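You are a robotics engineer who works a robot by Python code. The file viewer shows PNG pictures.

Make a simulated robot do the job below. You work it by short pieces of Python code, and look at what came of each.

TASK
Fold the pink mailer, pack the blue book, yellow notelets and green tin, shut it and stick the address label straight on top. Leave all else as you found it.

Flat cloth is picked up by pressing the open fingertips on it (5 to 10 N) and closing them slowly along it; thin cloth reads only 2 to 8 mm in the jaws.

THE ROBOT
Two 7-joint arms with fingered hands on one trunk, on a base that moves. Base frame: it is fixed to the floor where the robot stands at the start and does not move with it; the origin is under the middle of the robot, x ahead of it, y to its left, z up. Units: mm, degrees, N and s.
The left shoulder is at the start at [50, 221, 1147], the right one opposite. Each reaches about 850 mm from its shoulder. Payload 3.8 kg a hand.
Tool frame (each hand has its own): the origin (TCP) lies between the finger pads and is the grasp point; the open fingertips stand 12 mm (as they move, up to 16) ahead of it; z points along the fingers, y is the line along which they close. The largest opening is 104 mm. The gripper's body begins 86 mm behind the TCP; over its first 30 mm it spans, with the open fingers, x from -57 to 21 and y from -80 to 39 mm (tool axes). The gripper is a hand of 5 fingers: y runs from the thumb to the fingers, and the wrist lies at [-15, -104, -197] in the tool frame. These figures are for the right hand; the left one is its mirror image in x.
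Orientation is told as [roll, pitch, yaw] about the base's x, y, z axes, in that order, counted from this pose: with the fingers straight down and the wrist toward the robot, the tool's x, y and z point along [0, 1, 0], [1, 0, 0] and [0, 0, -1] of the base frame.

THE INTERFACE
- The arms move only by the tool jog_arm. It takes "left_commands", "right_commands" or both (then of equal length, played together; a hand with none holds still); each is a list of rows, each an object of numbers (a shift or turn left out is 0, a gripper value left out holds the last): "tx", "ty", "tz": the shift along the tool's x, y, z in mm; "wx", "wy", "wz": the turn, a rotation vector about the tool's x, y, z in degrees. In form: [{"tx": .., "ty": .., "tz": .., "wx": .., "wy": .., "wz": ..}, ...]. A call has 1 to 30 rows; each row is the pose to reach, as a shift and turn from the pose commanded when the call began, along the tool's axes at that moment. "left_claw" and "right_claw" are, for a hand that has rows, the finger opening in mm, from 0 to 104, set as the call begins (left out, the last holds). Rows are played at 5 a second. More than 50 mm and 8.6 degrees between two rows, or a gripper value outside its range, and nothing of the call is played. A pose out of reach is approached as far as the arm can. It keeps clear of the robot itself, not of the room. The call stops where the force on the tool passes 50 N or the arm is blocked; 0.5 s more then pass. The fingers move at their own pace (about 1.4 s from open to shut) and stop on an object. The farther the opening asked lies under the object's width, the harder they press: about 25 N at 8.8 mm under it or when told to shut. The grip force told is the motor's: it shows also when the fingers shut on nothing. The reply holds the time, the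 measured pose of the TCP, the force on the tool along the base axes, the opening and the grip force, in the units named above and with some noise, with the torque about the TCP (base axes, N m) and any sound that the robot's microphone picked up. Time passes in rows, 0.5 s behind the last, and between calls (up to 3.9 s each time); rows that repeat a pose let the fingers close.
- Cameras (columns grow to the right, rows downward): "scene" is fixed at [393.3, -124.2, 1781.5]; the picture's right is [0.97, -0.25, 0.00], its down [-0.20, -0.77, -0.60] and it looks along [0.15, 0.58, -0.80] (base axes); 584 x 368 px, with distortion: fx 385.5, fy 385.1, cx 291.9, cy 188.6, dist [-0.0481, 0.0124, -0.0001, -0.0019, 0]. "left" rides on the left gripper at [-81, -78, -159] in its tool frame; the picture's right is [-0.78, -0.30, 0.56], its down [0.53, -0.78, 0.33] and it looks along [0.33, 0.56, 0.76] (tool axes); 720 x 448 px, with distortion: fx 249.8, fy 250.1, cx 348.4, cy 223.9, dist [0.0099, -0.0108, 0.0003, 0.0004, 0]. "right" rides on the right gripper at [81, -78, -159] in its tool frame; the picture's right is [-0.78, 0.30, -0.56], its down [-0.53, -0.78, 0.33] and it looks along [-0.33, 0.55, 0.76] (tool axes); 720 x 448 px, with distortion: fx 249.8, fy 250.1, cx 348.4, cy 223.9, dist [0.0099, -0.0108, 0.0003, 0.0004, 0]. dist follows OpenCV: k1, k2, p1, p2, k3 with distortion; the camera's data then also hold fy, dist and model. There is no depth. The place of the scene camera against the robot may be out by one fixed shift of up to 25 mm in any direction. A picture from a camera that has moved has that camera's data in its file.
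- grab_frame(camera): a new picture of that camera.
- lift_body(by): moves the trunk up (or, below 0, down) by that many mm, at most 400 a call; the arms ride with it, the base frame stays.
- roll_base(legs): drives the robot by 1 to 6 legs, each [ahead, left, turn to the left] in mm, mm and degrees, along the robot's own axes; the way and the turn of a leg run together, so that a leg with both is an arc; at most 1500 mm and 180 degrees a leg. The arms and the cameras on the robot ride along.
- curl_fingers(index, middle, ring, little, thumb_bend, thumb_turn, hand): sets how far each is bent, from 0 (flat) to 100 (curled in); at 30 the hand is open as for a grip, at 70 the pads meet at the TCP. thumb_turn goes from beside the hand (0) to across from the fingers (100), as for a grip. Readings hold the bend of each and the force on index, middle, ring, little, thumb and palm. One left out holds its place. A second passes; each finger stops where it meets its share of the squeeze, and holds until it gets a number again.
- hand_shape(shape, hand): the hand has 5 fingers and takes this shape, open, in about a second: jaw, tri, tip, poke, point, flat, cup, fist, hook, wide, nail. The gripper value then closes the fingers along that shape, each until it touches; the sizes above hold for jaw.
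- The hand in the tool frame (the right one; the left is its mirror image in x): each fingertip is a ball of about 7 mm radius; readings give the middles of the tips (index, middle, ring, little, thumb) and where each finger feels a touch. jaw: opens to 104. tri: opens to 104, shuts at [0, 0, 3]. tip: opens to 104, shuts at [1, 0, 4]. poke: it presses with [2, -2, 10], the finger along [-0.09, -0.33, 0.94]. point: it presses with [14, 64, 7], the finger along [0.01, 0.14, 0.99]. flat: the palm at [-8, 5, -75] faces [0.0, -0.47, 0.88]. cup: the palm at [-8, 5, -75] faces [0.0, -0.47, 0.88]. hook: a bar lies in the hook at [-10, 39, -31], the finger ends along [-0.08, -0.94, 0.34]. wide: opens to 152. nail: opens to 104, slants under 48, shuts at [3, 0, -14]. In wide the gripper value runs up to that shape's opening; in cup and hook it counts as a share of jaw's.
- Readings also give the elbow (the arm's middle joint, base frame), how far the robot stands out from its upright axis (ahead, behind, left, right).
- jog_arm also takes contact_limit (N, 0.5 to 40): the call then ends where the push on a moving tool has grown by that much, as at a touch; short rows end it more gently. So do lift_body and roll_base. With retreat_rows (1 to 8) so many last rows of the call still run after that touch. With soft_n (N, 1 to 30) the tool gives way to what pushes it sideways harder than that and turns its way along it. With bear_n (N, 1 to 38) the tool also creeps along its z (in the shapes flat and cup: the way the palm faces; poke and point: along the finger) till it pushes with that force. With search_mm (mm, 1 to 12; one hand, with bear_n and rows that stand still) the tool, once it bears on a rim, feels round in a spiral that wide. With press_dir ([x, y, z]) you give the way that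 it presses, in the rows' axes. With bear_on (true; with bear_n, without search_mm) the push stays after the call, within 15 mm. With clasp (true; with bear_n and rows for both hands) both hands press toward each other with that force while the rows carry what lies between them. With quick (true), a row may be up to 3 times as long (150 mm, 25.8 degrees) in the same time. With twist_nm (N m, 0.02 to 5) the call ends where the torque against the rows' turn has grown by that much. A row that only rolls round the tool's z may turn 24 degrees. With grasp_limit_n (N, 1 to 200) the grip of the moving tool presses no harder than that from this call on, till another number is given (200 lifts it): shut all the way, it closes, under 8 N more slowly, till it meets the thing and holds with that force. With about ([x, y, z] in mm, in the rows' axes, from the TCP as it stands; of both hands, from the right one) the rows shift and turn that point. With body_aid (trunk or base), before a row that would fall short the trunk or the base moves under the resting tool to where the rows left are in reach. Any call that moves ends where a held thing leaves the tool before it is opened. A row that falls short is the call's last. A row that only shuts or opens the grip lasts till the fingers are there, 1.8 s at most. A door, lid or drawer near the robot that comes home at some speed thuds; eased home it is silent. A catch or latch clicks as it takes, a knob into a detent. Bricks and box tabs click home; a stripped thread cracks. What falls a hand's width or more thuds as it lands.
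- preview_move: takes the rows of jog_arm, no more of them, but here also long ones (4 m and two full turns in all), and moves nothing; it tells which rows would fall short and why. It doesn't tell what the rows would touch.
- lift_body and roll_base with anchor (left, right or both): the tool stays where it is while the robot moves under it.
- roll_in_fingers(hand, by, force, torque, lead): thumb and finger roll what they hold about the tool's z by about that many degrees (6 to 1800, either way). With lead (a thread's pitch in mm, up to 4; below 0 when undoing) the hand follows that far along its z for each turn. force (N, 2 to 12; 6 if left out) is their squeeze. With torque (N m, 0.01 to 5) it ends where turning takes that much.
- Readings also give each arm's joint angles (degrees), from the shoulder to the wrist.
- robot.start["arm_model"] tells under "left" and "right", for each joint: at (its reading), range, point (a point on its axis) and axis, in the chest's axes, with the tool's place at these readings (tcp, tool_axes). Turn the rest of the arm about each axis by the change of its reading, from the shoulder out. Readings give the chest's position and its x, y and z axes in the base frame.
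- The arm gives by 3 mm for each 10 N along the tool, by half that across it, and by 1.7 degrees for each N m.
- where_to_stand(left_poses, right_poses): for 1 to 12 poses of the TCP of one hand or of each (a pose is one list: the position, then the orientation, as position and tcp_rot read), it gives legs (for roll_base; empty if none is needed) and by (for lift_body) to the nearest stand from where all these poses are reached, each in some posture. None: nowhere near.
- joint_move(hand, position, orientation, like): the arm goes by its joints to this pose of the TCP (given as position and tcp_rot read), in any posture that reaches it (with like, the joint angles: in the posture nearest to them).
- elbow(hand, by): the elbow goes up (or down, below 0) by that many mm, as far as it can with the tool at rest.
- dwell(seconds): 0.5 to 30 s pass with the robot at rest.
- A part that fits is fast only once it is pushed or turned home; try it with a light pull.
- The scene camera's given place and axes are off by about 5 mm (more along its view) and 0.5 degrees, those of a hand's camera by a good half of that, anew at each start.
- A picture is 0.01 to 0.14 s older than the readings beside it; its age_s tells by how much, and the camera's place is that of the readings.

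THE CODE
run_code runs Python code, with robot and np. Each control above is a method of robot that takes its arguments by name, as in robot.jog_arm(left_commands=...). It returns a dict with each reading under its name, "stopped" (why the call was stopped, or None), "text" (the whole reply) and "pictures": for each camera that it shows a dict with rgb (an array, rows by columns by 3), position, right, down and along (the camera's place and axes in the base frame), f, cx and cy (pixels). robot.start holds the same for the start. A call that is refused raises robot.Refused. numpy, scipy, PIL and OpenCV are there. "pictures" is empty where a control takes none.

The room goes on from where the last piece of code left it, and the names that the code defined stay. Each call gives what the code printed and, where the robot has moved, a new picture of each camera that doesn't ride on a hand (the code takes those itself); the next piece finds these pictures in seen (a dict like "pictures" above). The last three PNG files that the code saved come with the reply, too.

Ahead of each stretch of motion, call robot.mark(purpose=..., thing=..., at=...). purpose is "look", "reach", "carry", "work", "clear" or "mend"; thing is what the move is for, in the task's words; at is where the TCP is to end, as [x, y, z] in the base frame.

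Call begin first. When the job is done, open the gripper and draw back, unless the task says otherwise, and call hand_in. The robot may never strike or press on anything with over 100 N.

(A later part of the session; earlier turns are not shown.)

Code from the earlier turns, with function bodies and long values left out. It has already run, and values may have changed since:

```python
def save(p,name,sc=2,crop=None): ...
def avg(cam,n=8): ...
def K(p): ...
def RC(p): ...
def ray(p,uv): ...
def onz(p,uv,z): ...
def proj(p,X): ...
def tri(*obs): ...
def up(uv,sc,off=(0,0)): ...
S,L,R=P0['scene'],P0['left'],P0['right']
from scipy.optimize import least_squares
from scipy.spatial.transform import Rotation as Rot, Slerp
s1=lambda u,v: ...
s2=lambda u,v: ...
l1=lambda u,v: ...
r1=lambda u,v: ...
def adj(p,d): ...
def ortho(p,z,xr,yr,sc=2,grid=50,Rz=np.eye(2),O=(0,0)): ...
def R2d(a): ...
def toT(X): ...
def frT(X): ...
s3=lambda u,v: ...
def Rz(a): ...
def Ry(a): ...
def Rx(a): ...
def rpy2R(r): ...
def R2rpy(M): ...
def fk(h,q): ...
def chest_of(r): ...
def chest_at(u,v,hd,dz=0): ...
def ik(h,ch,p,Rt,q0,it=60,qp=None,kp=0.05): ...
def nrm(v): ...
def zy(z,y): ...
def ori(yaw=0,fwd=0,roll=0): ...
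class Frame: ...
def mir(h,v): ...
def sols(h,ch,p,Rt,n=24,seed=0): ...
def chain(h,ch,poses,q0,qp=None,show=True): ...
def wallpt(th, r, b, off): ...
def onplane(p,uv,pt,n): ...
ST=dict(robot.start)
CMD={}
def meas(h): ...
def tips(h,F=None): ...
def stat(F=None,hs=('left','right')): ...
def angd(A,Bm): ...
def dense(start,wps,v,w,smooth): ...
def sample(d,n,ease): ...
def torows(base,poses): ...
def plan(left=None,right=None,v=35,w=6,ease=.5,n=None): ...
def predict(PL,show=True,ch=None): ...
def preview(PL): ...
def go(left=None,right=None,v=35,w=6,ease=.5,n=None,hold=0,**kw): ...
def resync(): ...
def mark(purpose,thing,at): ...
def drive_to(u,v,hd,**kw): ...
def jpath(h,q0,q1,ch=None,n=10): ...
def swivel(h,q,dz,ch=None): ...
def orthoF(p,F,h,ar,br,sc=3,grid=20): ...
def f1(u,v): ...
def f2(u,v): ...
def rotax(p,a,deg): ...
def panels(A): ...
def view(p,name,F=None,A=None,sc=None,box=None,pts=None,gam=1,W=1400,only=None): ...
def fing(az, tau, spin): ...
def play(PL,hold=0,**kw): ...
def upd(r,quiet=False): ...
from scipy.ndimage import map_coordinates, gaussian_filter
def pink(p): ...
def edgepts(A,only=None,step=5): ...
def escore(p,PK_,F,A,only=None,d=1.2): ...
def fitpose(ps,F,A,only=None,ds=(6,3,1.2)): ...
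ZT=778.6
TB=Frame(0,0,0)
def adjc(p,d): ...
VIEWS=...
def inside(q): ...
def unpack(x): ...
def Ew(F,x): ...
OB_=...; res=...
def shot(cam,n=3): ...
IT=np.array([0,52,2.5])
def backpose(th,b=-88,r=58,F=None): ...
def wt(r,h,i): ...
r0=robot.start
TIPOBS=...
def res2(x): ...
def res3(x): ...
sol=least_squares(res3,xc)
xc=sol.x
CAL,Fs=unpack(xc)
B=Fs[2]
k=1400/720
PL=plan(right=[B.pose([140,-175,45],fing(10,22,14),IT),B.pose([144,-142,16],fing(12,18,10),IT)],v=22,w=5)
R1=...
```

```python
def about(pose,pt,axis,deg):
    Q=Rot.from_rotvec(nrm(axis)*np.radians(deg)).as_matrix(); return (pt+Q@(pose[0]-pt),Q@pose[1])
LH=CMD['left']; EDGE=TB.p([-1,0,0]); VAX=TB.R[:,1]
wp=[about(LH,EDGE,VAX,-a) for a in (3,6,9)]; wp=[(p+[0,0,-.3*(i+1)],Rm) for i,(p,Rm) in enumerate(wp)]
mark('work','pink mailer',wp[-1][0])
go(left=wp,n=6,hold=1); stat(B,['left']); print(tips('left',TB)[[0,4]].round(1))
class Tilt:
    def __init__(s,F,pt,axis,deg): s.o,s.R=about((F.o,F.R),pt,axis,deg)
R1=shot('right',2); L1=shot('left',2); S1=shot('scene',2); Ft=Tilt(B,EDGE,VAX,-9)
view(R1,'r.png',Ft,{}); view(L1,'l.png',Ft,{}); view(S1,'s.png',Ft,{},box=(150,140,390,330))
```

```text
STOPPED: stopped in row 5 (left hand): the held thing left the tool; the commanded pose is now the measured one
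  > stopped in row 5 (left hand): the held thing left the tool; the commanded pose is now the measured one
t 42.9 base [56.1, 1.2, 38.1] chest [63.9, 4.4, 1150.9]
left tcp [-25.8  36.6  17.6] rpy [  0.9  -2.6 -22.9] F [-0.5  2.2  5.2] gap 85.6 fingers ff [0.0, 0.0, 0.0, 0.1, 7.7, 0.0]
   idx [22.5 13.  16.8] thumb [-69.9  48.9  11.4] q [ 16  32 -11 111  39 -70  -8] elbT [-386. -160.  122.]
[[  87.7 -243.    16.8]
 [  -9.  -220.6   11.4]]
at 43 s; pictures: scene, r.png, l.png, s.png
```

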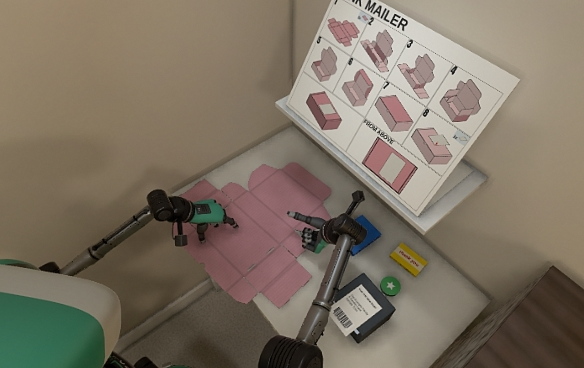

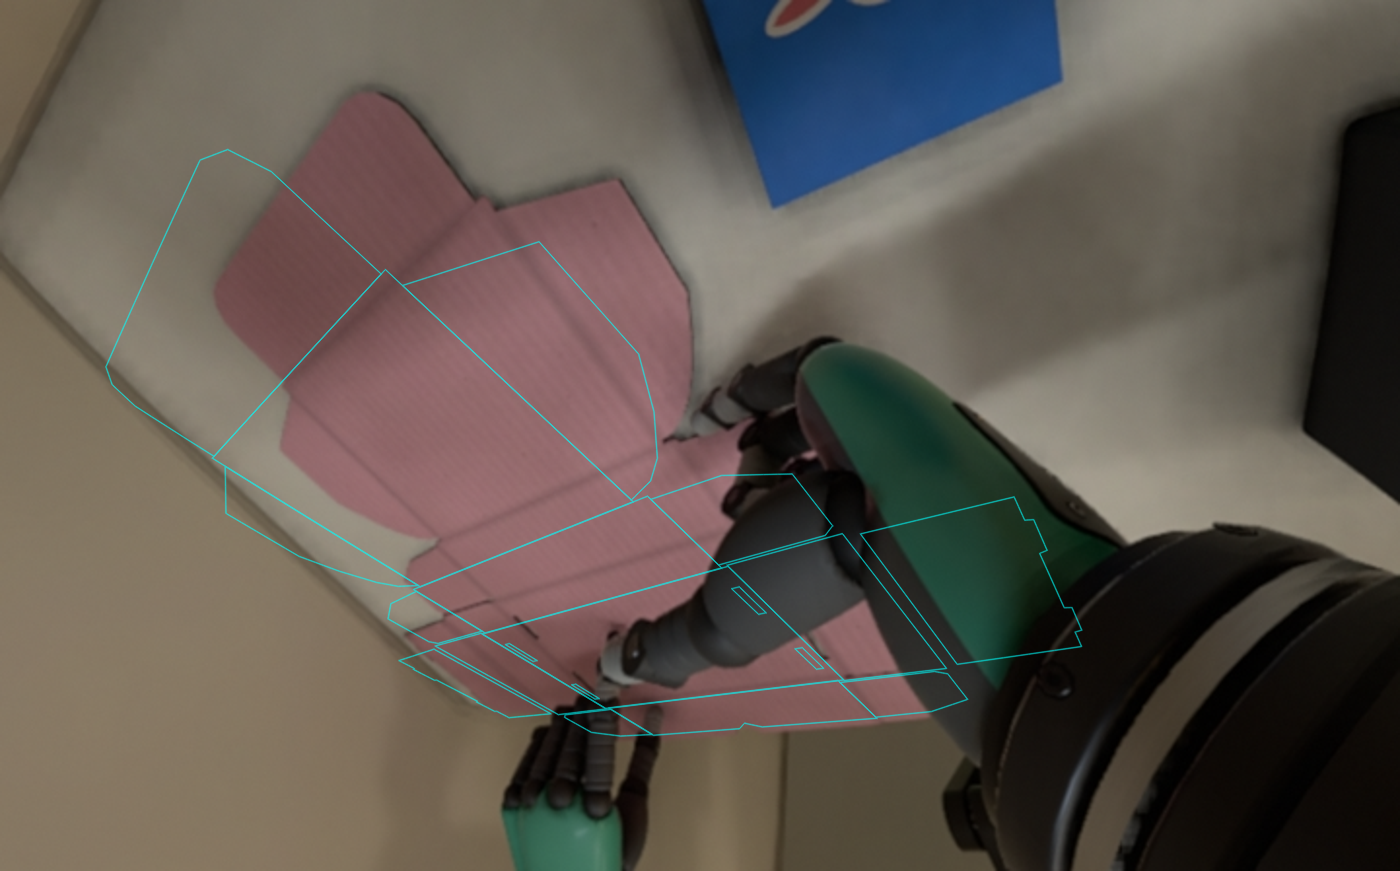

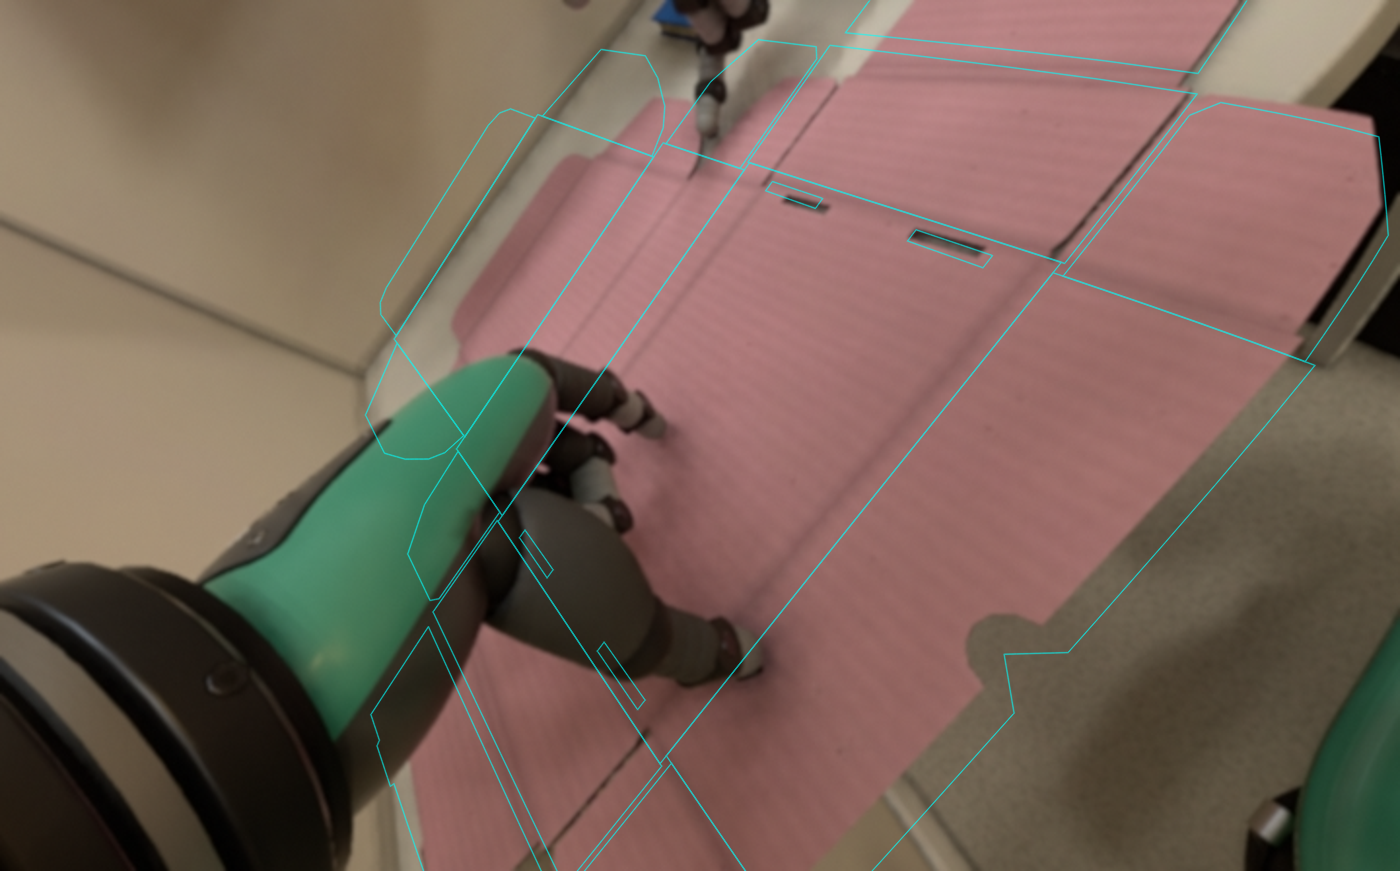

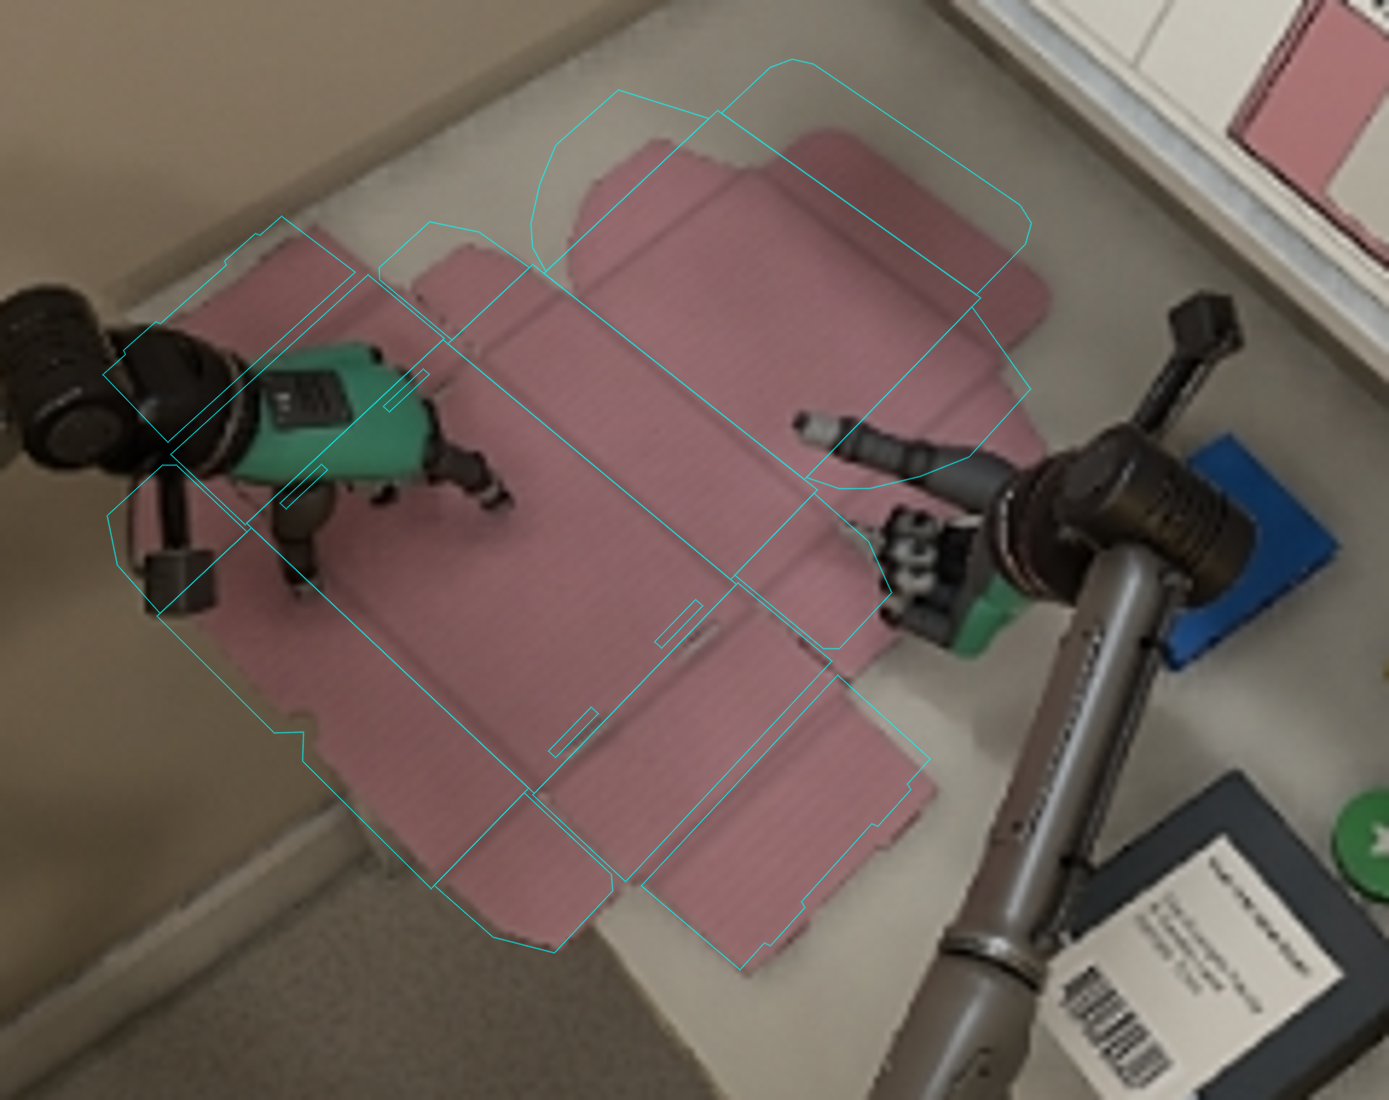

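```python
def fit(ps,F,A,free=('u','v','psi'),tilt=0,only=None,rads=(10,6,4,3),verbose=True,prior=None):
    PKs_=[pink(p) for p in ps]; val=dict(A); val.update(u=F.u,v=F.v,psi=F.psi,tilt=tilt)
    for k in free: val.setdefault(k,0)
    x0=np.array([val[k] for k in free],float); x=x0.copy()
    def build(x):
        d=dict(val); d.update(zip(free,x)); Fr=Frame(d['u'],d['v'],d['psi']); Ft=Tilt(Fr,EDGE,VAX,-d['tilt']); return d,Fr,Ft
    def geo(x):
        d,Fr,Ft=build(x); E=[];N=[];U=[]
        for n,P_ in panels(d).items():
            if n.startswith('slot') or (only and not any(n.startswith(o) for o in only)): continue
            c=P_.mean(0); up_=nrm(np.cross(P_[1]-c,P_[2]-c))
            for a,b in zip(P_,np.roll(P_,-1,0)):
                L_=round(np.linalg.norm(b-a),3)
                if L_<6: continue
                t=(b-a)/L_; nn=nrm((c-a)-t*((c-a)@t)); s=np.arange(2.51,L_-.5,5)
                E.append(a+s[:,None]*t); N.append(np.tile(nn,(len(s),1))); U.append(np.tile(up_,(len(s),1)))
        return np.concatenate(E)@Ft.R.T+Ft.o,np.concatenate(N)@Ft.R.T,np.concatenate(U)@Ft.R.T
    def surf(p,E,U): return E+U*np.sign(((p['position']-E)*U).sum(1))[:,None]*1.2
    for rad in rads:
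        E,N,U_=geo(x); O=[]
        for p,PK_ in zip(ps,PKs_):
            X=surf(p,E,U_); u0=proj(p,X); nn=proj(p,X+N)-u0; tt=proj(p,X+np.cross(N,U_))-u0; tt/=np.linalg.norm(tt,axis=1,keepdims=True)+1e-9
            nn=nn-tt*(nn*tt).sum(1,keepdims=True); nn/=np.linalg.norm(nn,axis=1,keepdims=True)+1e-9
            ss=np.arange(-rad-2,rad+2.01,.25); UU=u0[:,None]+ss[None,:,None]*nn[:,None]; pr=map_coordinates(PK_,[UU[...,1],UU[...,0]],order=1,cval=0)
            g=pr[:,8:]-pr[:,:-8]; j=g.argmax(1); hh,ww=PK_.shape
            ok=(g.max(1)>0.04)&(pr[:,-1]>0.07)&(pr[:,0]<0.03)&(pr[:,0]>-.08)&(u0[:,0]>8)&(u0[:,0]<ww-8)&(u0[:,1]>8)&(u0[:,1]<hh-8)
            O.append((ok,u0+ss[4:-4][j][:,None]*nn,nn))
        def rs(x):
            E,N,U_=geo(x); return np.concatenate([((proj(p,surf(p,E,U_))-uv)*nn).sum(1)[ok] for p,(ok,uv,nn) in zip(ps,O)]+[(x-x0)/15])
        s_=least_squares(rs,x,loss='cauchy',f_scale=max(.7,rad/4),max_nfev=12); x=s_.x
    d,Fr,Ft=build(x)
    if verbose: print({k:round(float(d[k]),1) for k in free},'n',[int(o[0].sum()) for o in O],'med %.2f'%np.median(np.abs(s_.fun)))
    return Fr,{k:v for k,v in d.items() if k not in('u','v','psi')},Ft
Bq,Aq,Ft=fit([R1,L1,S1],Frame(73,-263,8.2),{},('u','v','psi','tilt','back','lid','front'),tilt=2)
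view(R1,'r.png',Ft,Aq); print((TB.inv(Ft.o+Ft.R@panels(Aq)['back'][3])).round(1)); stat(Bq); print(ST['left_bend'])
```

```text
{'u': 75.7, 'v': -264.2, 'psi': 6.6, 'tilt': 0.2, 'back': -0.5, 'lid': -0.2, 'front': -1.5} n [269, 186, 322] med 0.48
[ 220.5 -354.3    1.8]
t 42.9 base [56.1, 1.2, 38.1] chest [63.9, 4.4, 1150.9]
left tcp [-34.7  41.9  17.6] rpy [  0.9  -2.6 -21.3] F [-0.6  2.2  5.2] gap 85.6 fingers ff [0.0, 0.0, 0.0, 0.1, 7.7, 0.0]
   idx [14.3 19.7 16.8] thumb [-79.2  53.   11.4] q [ 16  32 -11 111  39 -70  -8] elbT [-386. -160.  122.]
right tcp [ 128.6 -121.6   62.6] rpy [ 27.3  69.5 -47.6] F [ 0.2 -0.1  0. ] gap 88.8 tip ff [0.1, 0.1, 0.0, 0.1, 0.0, 0.0]
   idx [ 140.8 -131.4   13.3] thumb [ 115.5 -105.7  111.4] q [ 67   1 -28  36  58 -80  91] elbT [ -51. -676.  238.]
[34.0, 93.0, 95.0, 96.0, 37.0, 96.0]
at 43 s; pictures: r.png
```

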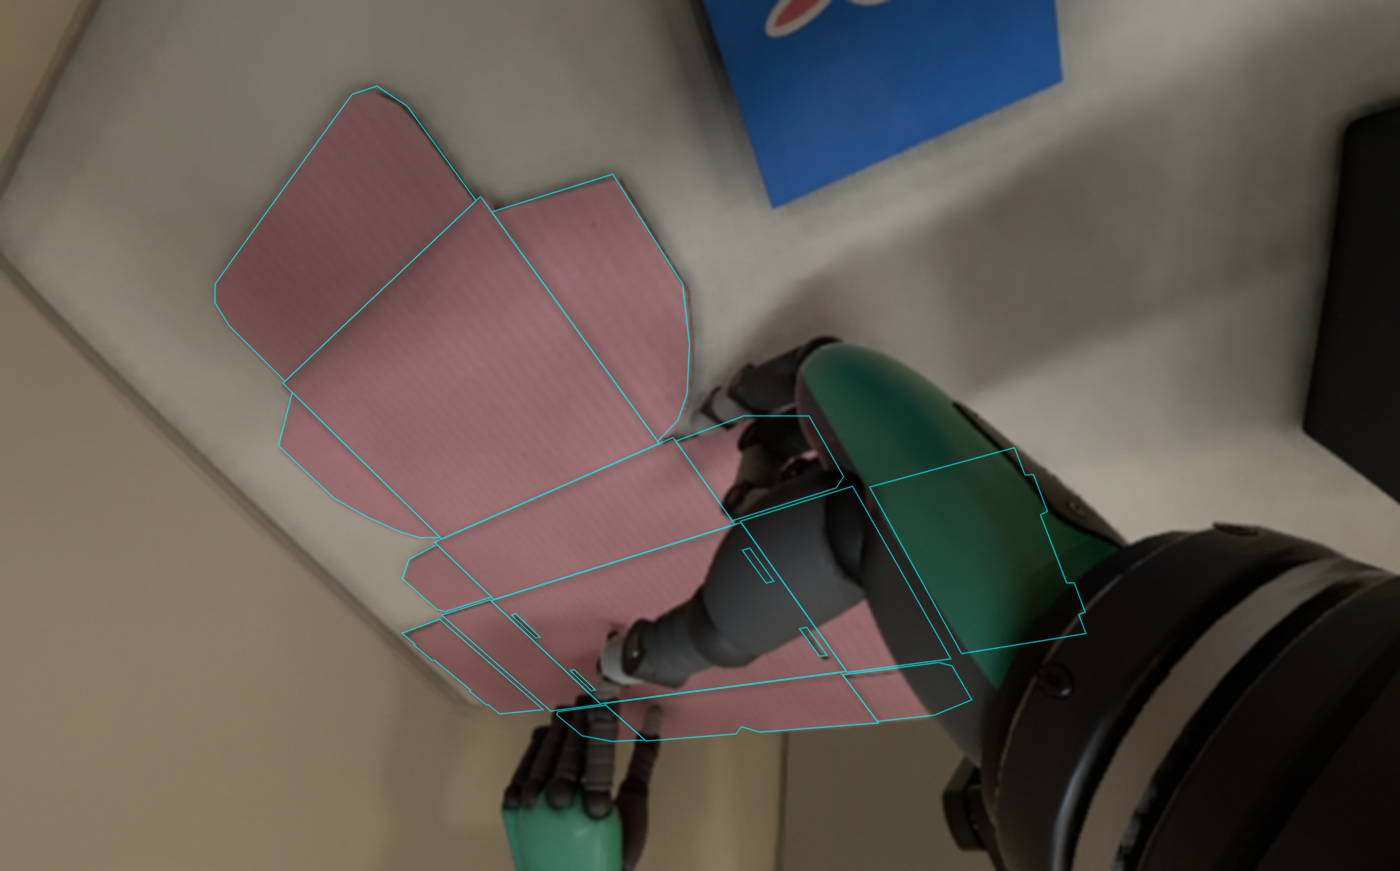

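```python
B=Frame(75.7,-264.2,6.6); resync(); PTL=np.array([-14.4,64,-.7]); IT=np.array([0.8,51.6,3.6])
p,Rm=CMD['left']; mark('mend','pink mailer',B.pose([-50,10,10],ori(-25,3),PTL)[0])
Bn=Frame(32,-264,6)
PL=plan(left=[(p+[0,0,14],Rm),B.pose([-30,12,32],ori(-25,3),PTL)],right=[B.pose([140,-150,26],fing(12,18,10),IT),Bn.pose([150,-188,18],fing(12,18,10),IT)],v=18); predict(PL)
if preview(PL):
    play(PL); upd(robot.hand_shape(shape='point',hand='left'))
    go(left=[B.pose([-50,10,14],ori(-25,3),PTL)],v=12)
    go(left=[B.pose([-50,10,10],ori(-25,3),PTL)],n=1,hold=3,bear_n=5); stat(B); print(ST['left_fingertips'],ST['left_bend'],B.inv(CMD['left'][0]+CMD['left'][1]@PTL))
```

```text
pred left 5 rows; err 0.0 q [  7  36  -5 119  46 -70 -11] elb [-431. -147.  130.] elb v -159.0 -147.0 wr v max -172.0 wr [-116. -172.  220.]
pred right 5 rows; err 0.0 q [ 53  12 -26  64  59 -87  99] elb [ -82. -742.  181.] elb v -742.0 -685.0 wr v max -538.0 wr [ 205. -586.  224.]
preview: ['every row is in reach']
  left off 2.7 mm 0.1 deg, force 0.7
  right off 1.7 mm 0.2 deg, force 1.0
t 48.2 base [56.1, 1.1, 38.0] chest [64.2, 3.6, 1151.0]
left tcp [-101.5   49.2    4.3] rpy [ -0.1  -3.7 -25. ] F [-1.6  1.3  4.2] gap 96.1 point ff [4.5, 0.0, 0.1, 0.0, 0.0, 0.0]
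   idx [-50.6  10.    9.1] thumb [-83.6  21.4  32.4] q [  0  37  -3 121  45 -66 -12] elbT [-454. -149.  130.]
right tcp [  91.8 -173.4   67.8] rpy [ 28.2  69.6 -49. ] F [ 1.1 -0.2 -0.2] gap 88.8 tip ff [0.0, 0.0, 0.1, 0.1, 0.0, 0.0]
   idx [ 103.7 -183.5   18.5] thumb [  79.2 -157.2  116.6] q [ 52  12 -25  65  59 -87 100] elbT [ -81. -740.  182.]
[[-14.0, 62.9, -0.7], [10.2, -7.0, -56.9], [25.7, -9.6, -62.8], [36.9, -8.9, -66.5], [-17.7, 29.7, -26.2]] [28.0, 100.0, 100.0, 100.0, 98.0, 87.0] [-49.8590356    9.93426722   7.03217711]
at 48 s; pictures: scene
```

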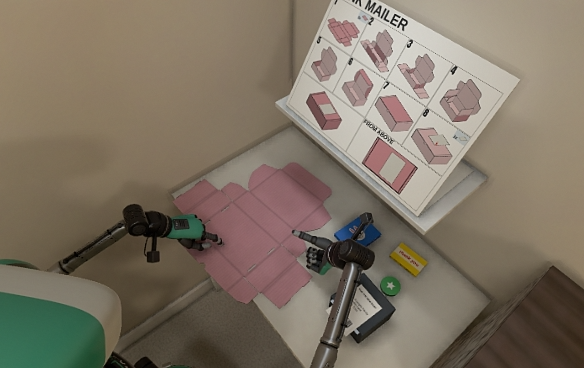

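```python
p,Rm=CMD['left']; U=TB.R[:,0]; Z=np.array([0,0,1.])
wp=[(p-U*46,Rm),(p-U*47-Z*2,Rm)]
mark('work','pink mailer',wp[-1][0])
PL=plan(left=wp,v=6,ease=.3); predict(PL); play(PL,hold=1); print(tips('left',TB)[0].round(1))
R1=shot('right',2); L1=shot('left',2); S1=shot('scene',2)
Bq,Aq,Ft=fit([R1,L1,S1],Frame(36,-264,6),{},('u','v','psi','tilt','back','lid','front'),tilt=5,rads=(16,10,6,4,3)); stat(Bq)
view(R1,'r.png',Ft,Aq); view(L1,'l.png',Ft,Aq)
```

```text
pred left 9 rows; err 0.0 q [-12  38   4 128  46 -64 -12] elb [-507. -154.  143.] elb v -154.0 -152.0 wr v max -176.0 wr [-182. -176.  192.]
  left off 2.8 mm 1.0 deg, force 4.0
[ -24.2 -257.8    8. ]
{'u': 53.7, 'v': -262.2, 'psi': 7.7, 'tilt': 6.1, 'back': 2.4, 'lid': -2.6, 'front': -0.8} n [270, 235, 320] med 0.48
t 50.5 base [56.1, 1.1, 38.0] chest [64.3, 3.7, 1151.0]
left tcp [-125.3   53.7    3.7] rpy [ -0.2  -3.9 -25.8] F [ 0.8 -0.3  3.9] gap 96.1 point ff [4.4, 0.1, 0.0, 0.0, 0.0, 0.1]
   idx [-76.6  14.8   8. ] thumb [-107.9   25.8   31.9] q [-13  38   4 129  47 -62 -12] elbT [-512. -155.  143.]
right tcp [ 110.3 -180.1   67.8] rpy [ 28.2  69.6 -50.1] F [-0.2 -0.3  0.4] gap 88.8 tip ff [0.0, 0.0, 0.1, 0.0, 0.0, 0.1]
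   idx [ 122.  -190.4   18.5] thumb [  97.9 -163.7  116.6] q [ 52  12 -25  65  59 -87 100] elbT [ -81. -740.  182.]
at 50 s; pictures: scene, r.png, l.png
```

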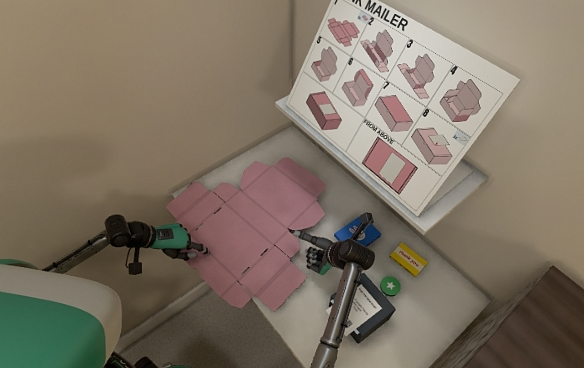

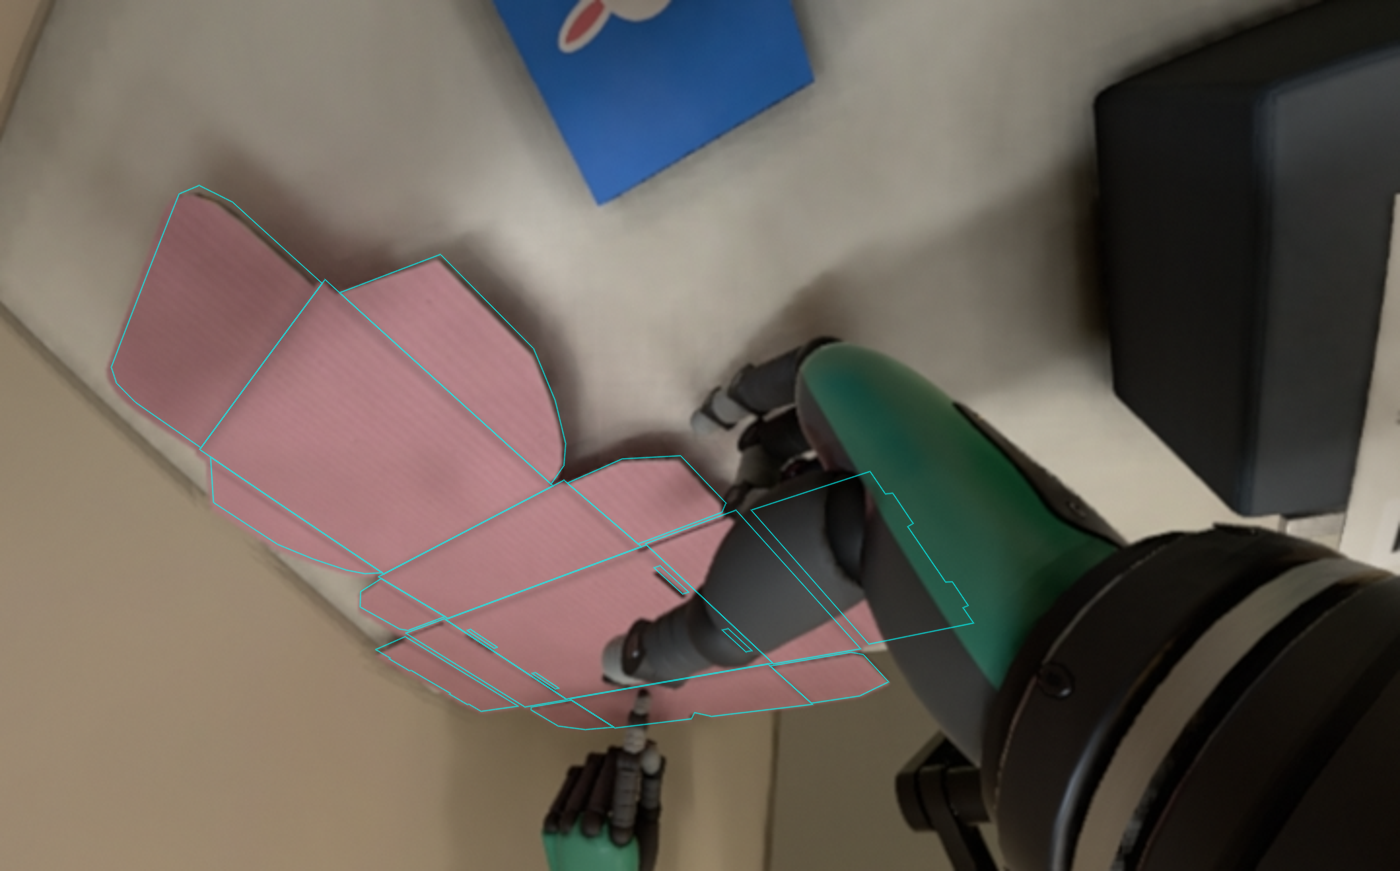

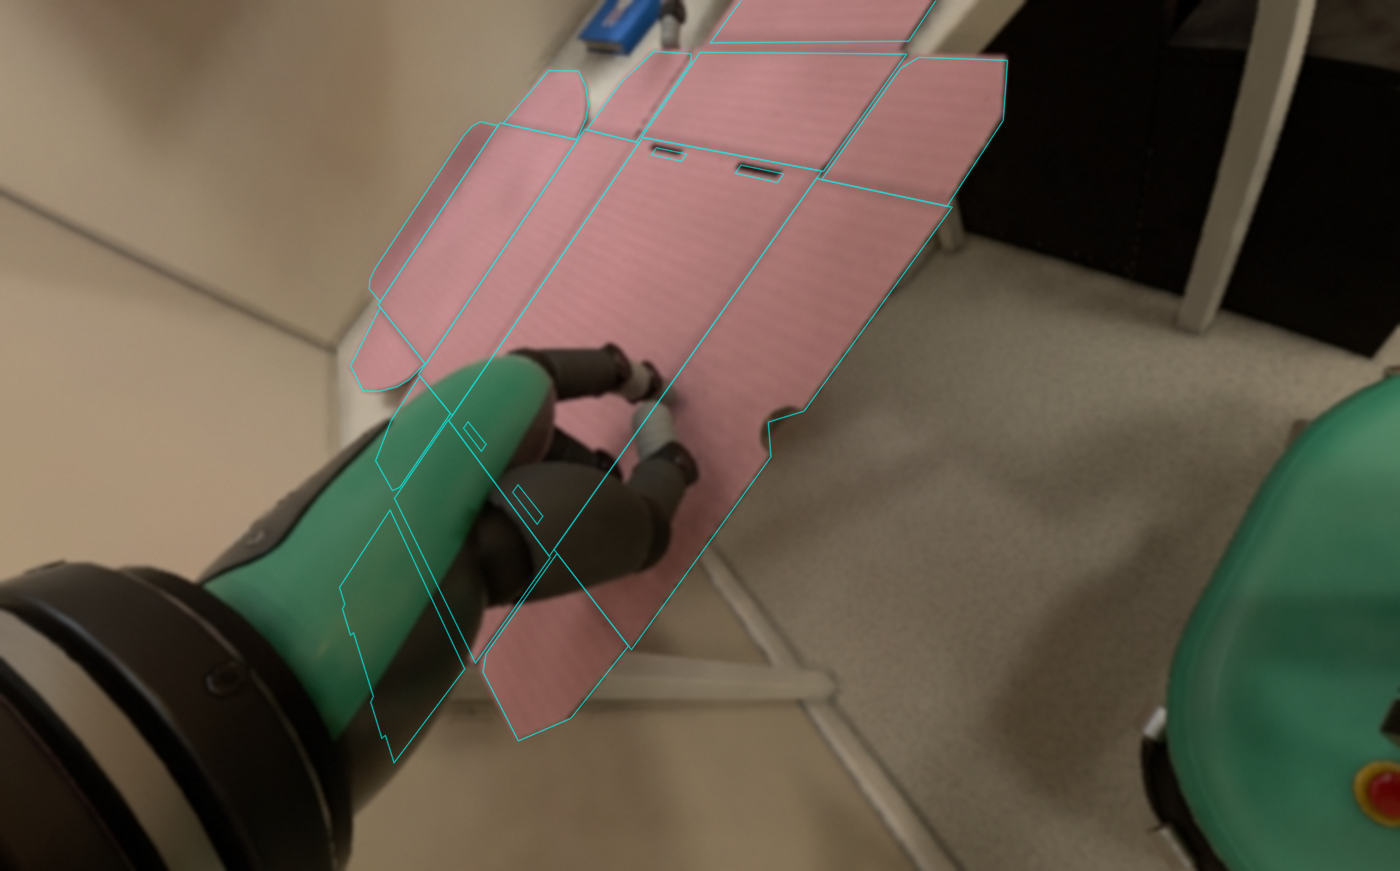

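```python
B=Frame(Bq.u-1,Bq.v,Bq.psi); p,Rm=CMD['left']; F0=fing(13,18,10)
wr=[B.pose([146,-168,15],F0,IT),B.pose([138,-125,14],F0,IT),B.pose([128,-88,14],F0,IT)]
mark('reach','back wall of the pink mailer',wr[-1][0])
PL=plan(left=[(p-Z*1.4,Rm)],right=wr,v=12,ease=.4); PL['left']=[(p-Z*1.4*min(1,(i+1)/3),Rm) for i in range(len(PL['right']))]
predict(PL); play(PL)
R1=shot('right',2); L1=shot('left',2); S1=shot('scene',2)
Bq,Aq,Ft=fit([R1,L1,S1],B,{},('u','v','psi','tilt','back','lid','front'),tilt=9); stat(Bq)
view(R1,'r.png',Ft,Aq,pts=tips('right')[[0]]); view(L1,'l.png',Ft,Aq,box=(200,0,500,200),pts=tips('right')[[0]])
```

```text
pred left 10 rows; err 0.0 q [-12  39   3 128  46 -63 -12] elb [-507. -153.  144.] elb v -153.0 -153.0 wr v max -176.0 wr [-182. -176.  191.]
pred right 10 rows; err 0.0 q [ 62  -2 -30  45  55 -80  98] elb [ -71. -666.  217.] elb v -733.0 -666.0 wr v max -482.0 wr [ 202. -482.  220.]
  left off 2.3 mm 0.7 deg, force 5.5
  right off 1.9 mm 0.3 deg, force 0.7
{'u': 28.8, 'v': -244.4, 'psi': 13.0, 'tilt': 11.7, 'back': -0.9, 'lid': -3.7, 'front': 1.6} n [201, 176, 291] med 0.37
t 53.5 base [56.1, 1.1, 38.0] chest [63.9, 3.7, 1151.0]
left tcp [-99.9  41.6   1.9] rpy [ -0.1  -3.7 -31.3] F [-2.9  1.5  4.5] gap 96.1 point ff [5.2, 0.0, 0.0, 0.0, 0.0, 0.0]
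   idx [-53.2  -2.4   5.2] thumb [-85.2  12.   30. ] q [-13  38   4 129  47 -62 -13] elbT [-512. -155.  143.]
right tcp [ 127.1 -111.4   65.2] rpy [ 28.4  69.7 -52.5] F [-0.3 -0.6  0.1] gap 88.8 tip ff [0.1, 0.0, 0.1, 0.1, 0.0, 0.1]
   idx [ 138.3 -122.1   15.8] thumb [115.5 -94.5 114. ] q [ 62  -2 -29  46  55 -80  98] elbT [ -72. -666.  217.]
at 54 s; pictures: scene, r.png, l.png
```

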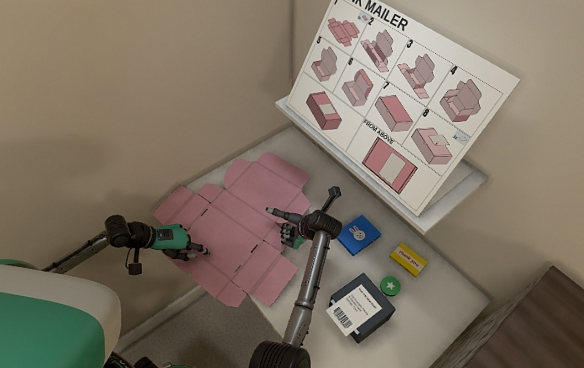

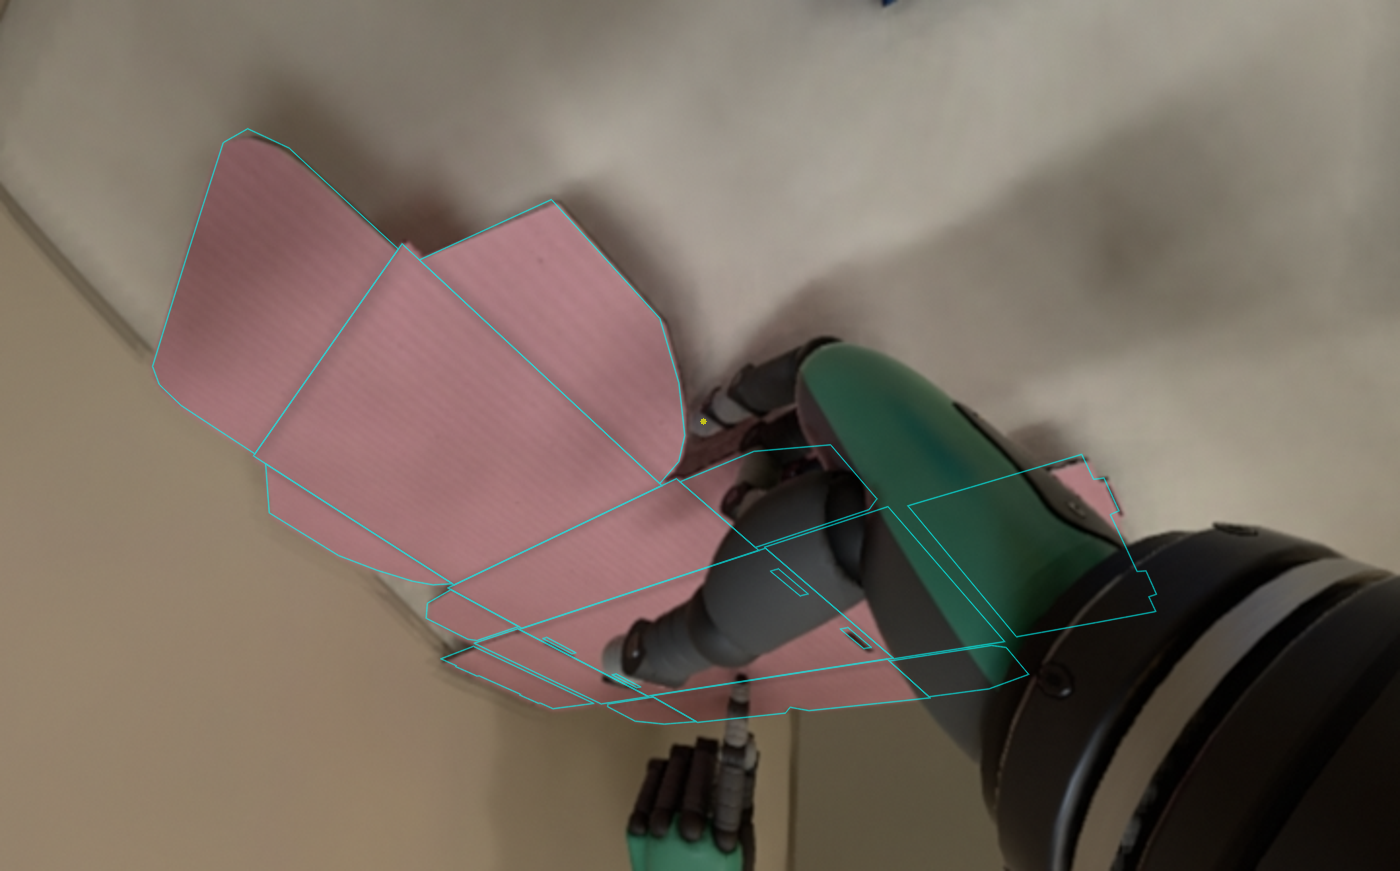

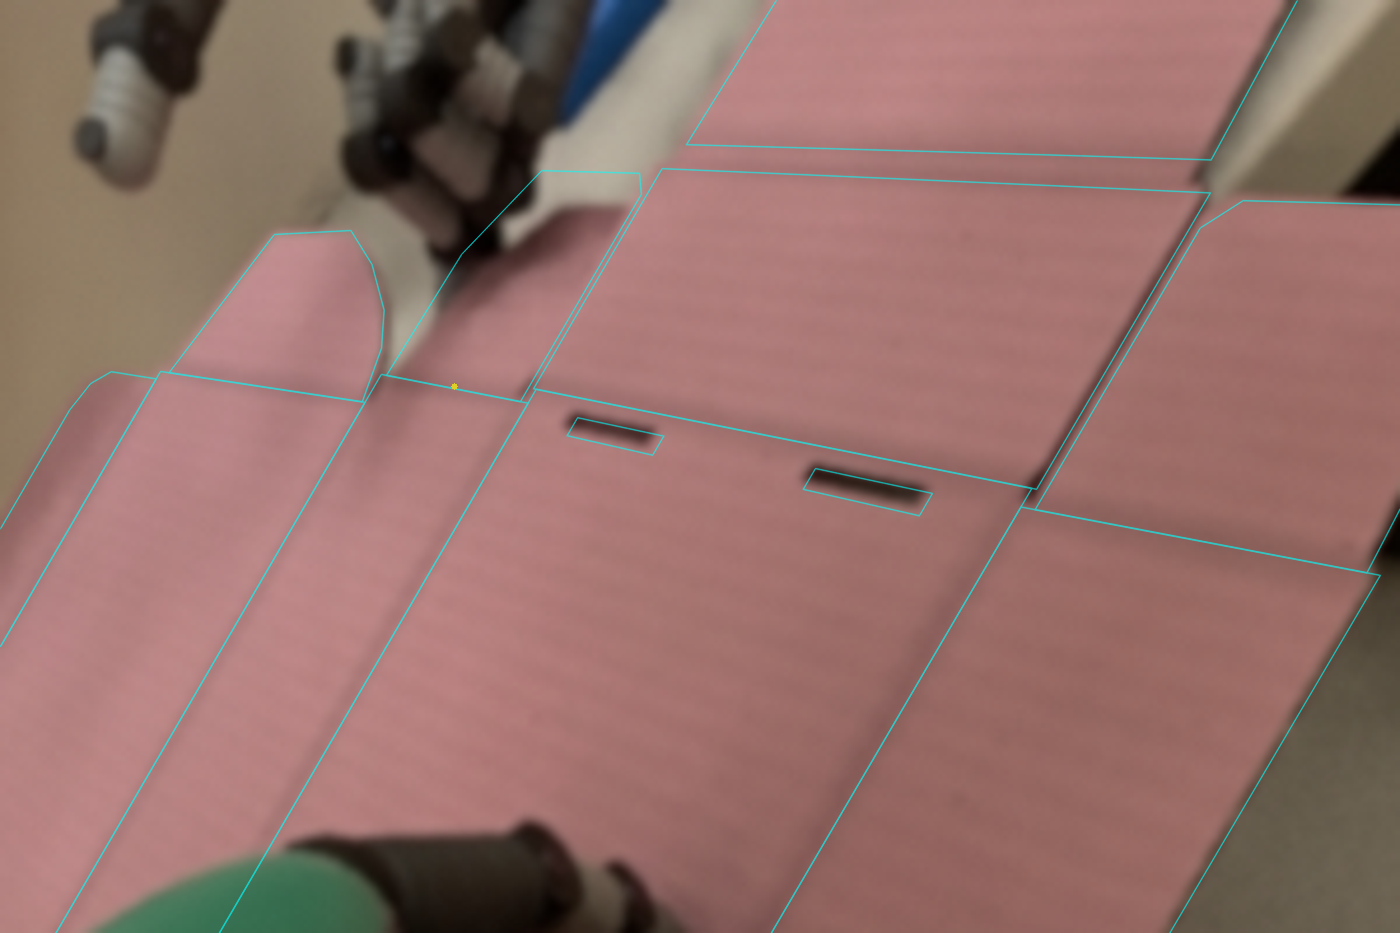

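```python
def tpose(Ft,x,Rl,tip):
    Rm=Bq.R@Rl; return Ft.o+Ft.R@np.array(x,float)-Rm@tip,Rm
R1=shot('right',1); L1=shot('left',1); S1=shot('scene',1)
Bq,Aq,Ft=fit([R1,L1,S1],Bq,Aq,('u','v','psi','tilt','lid'),tilt=Aq['tilt'],rads=(6,3))
print('tip in tilted frame',((tips('right')[0]-Ft.o)@Ft.R).round(1))
wr=[tpose(Ft,[137,-122,-13],fing(9,26,8),IT),tpose(Ft,[130,-94,-13],fing(9,27,8),IT)]
mark('reach','back wall of the pink mailer',wr[-1][0])
PL=plan(right=wr,v=7,w=3,ease=.4); predict(PL); play(PL)
R1=shot('right',1); L1=shot('left',1); S1=shot('scene',1)
Bq,Aq,Ft=fit([R1,L1,S1],Bq,Aq,('u','v','psi','tilt','lid','ebR'),tilt=Aq['tilt'],rads=(10,6,3)); stat(Bq)
print('tip in tilted frame',((tips('right')[0]-Ft.o)@Ft.R).round(1))
view(R1,'r.png',Ft,Aq,pts=tips('right')[[0]]); view(L1,'l.png',Ft,Aq,box=(200,0,500,200),pts=tips('right')[[0]])
```

```text
{'u': 28.9, 'v': -244.2, 'psi': 13.0, 'tilt': 11.5, 'lid': -3.4} n [261, 245, 293] med 0.42
tip in tilted frame [ 137.6 -122.   -22.9]
pred right 7 rows; err 0.0 q [ 67  -8 -35  41  49 -82 104] elb [ -71. -633.  241.] elb v -662.0 -633.0 wr v max -422.0 wr [ 182. -422.  250.]
  right off 2.0 mm 0.4 deg, force 0.7
{'u': 30.2, 'v': -244.7, 'psi': 13.1, 'tilt': 14.9, 'lid': -2.6, 'ebR': -11.6} n [281, 231, 292] med 0.54
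t 55.4 base [56.1, 1.1, 38.0] chest [64.9, 5.0, 1152.9]
left tcp [-100.8   42.9    1. ] rpy [  0.   -3.7 -31.4] F [-2.3  2.   2.9] gap 0.0 point ff [4.6, 0.0, 0.1, 0.0, 0.1, 0.0]
   idx [-53.8  -2.1   5.5] thumb [-86.2  13.2  29.1] q [-12  38   4 128  46 -62 -13] elbT [-512. -155.  143.]
right tcp [115.7 -75.1  71.5] rpy [ 15.8  62.2 -63.3] F [-0.  -0.5 -0.5] gap 88.8 tip ff [0.5, 0.0, 0.0, 0.0, 0.1, 0.1]
   idx [125.8 -93.1  23.6] thumb [104.1 -50.9 117.2] q [ 70  -3 -47  43  61 -79 107] elbT [ -59. -647.  247.]
tip in tilted frame [126.  -93.1 -22. ]
at 55 s; pictures: scene, r.png, l.png
```

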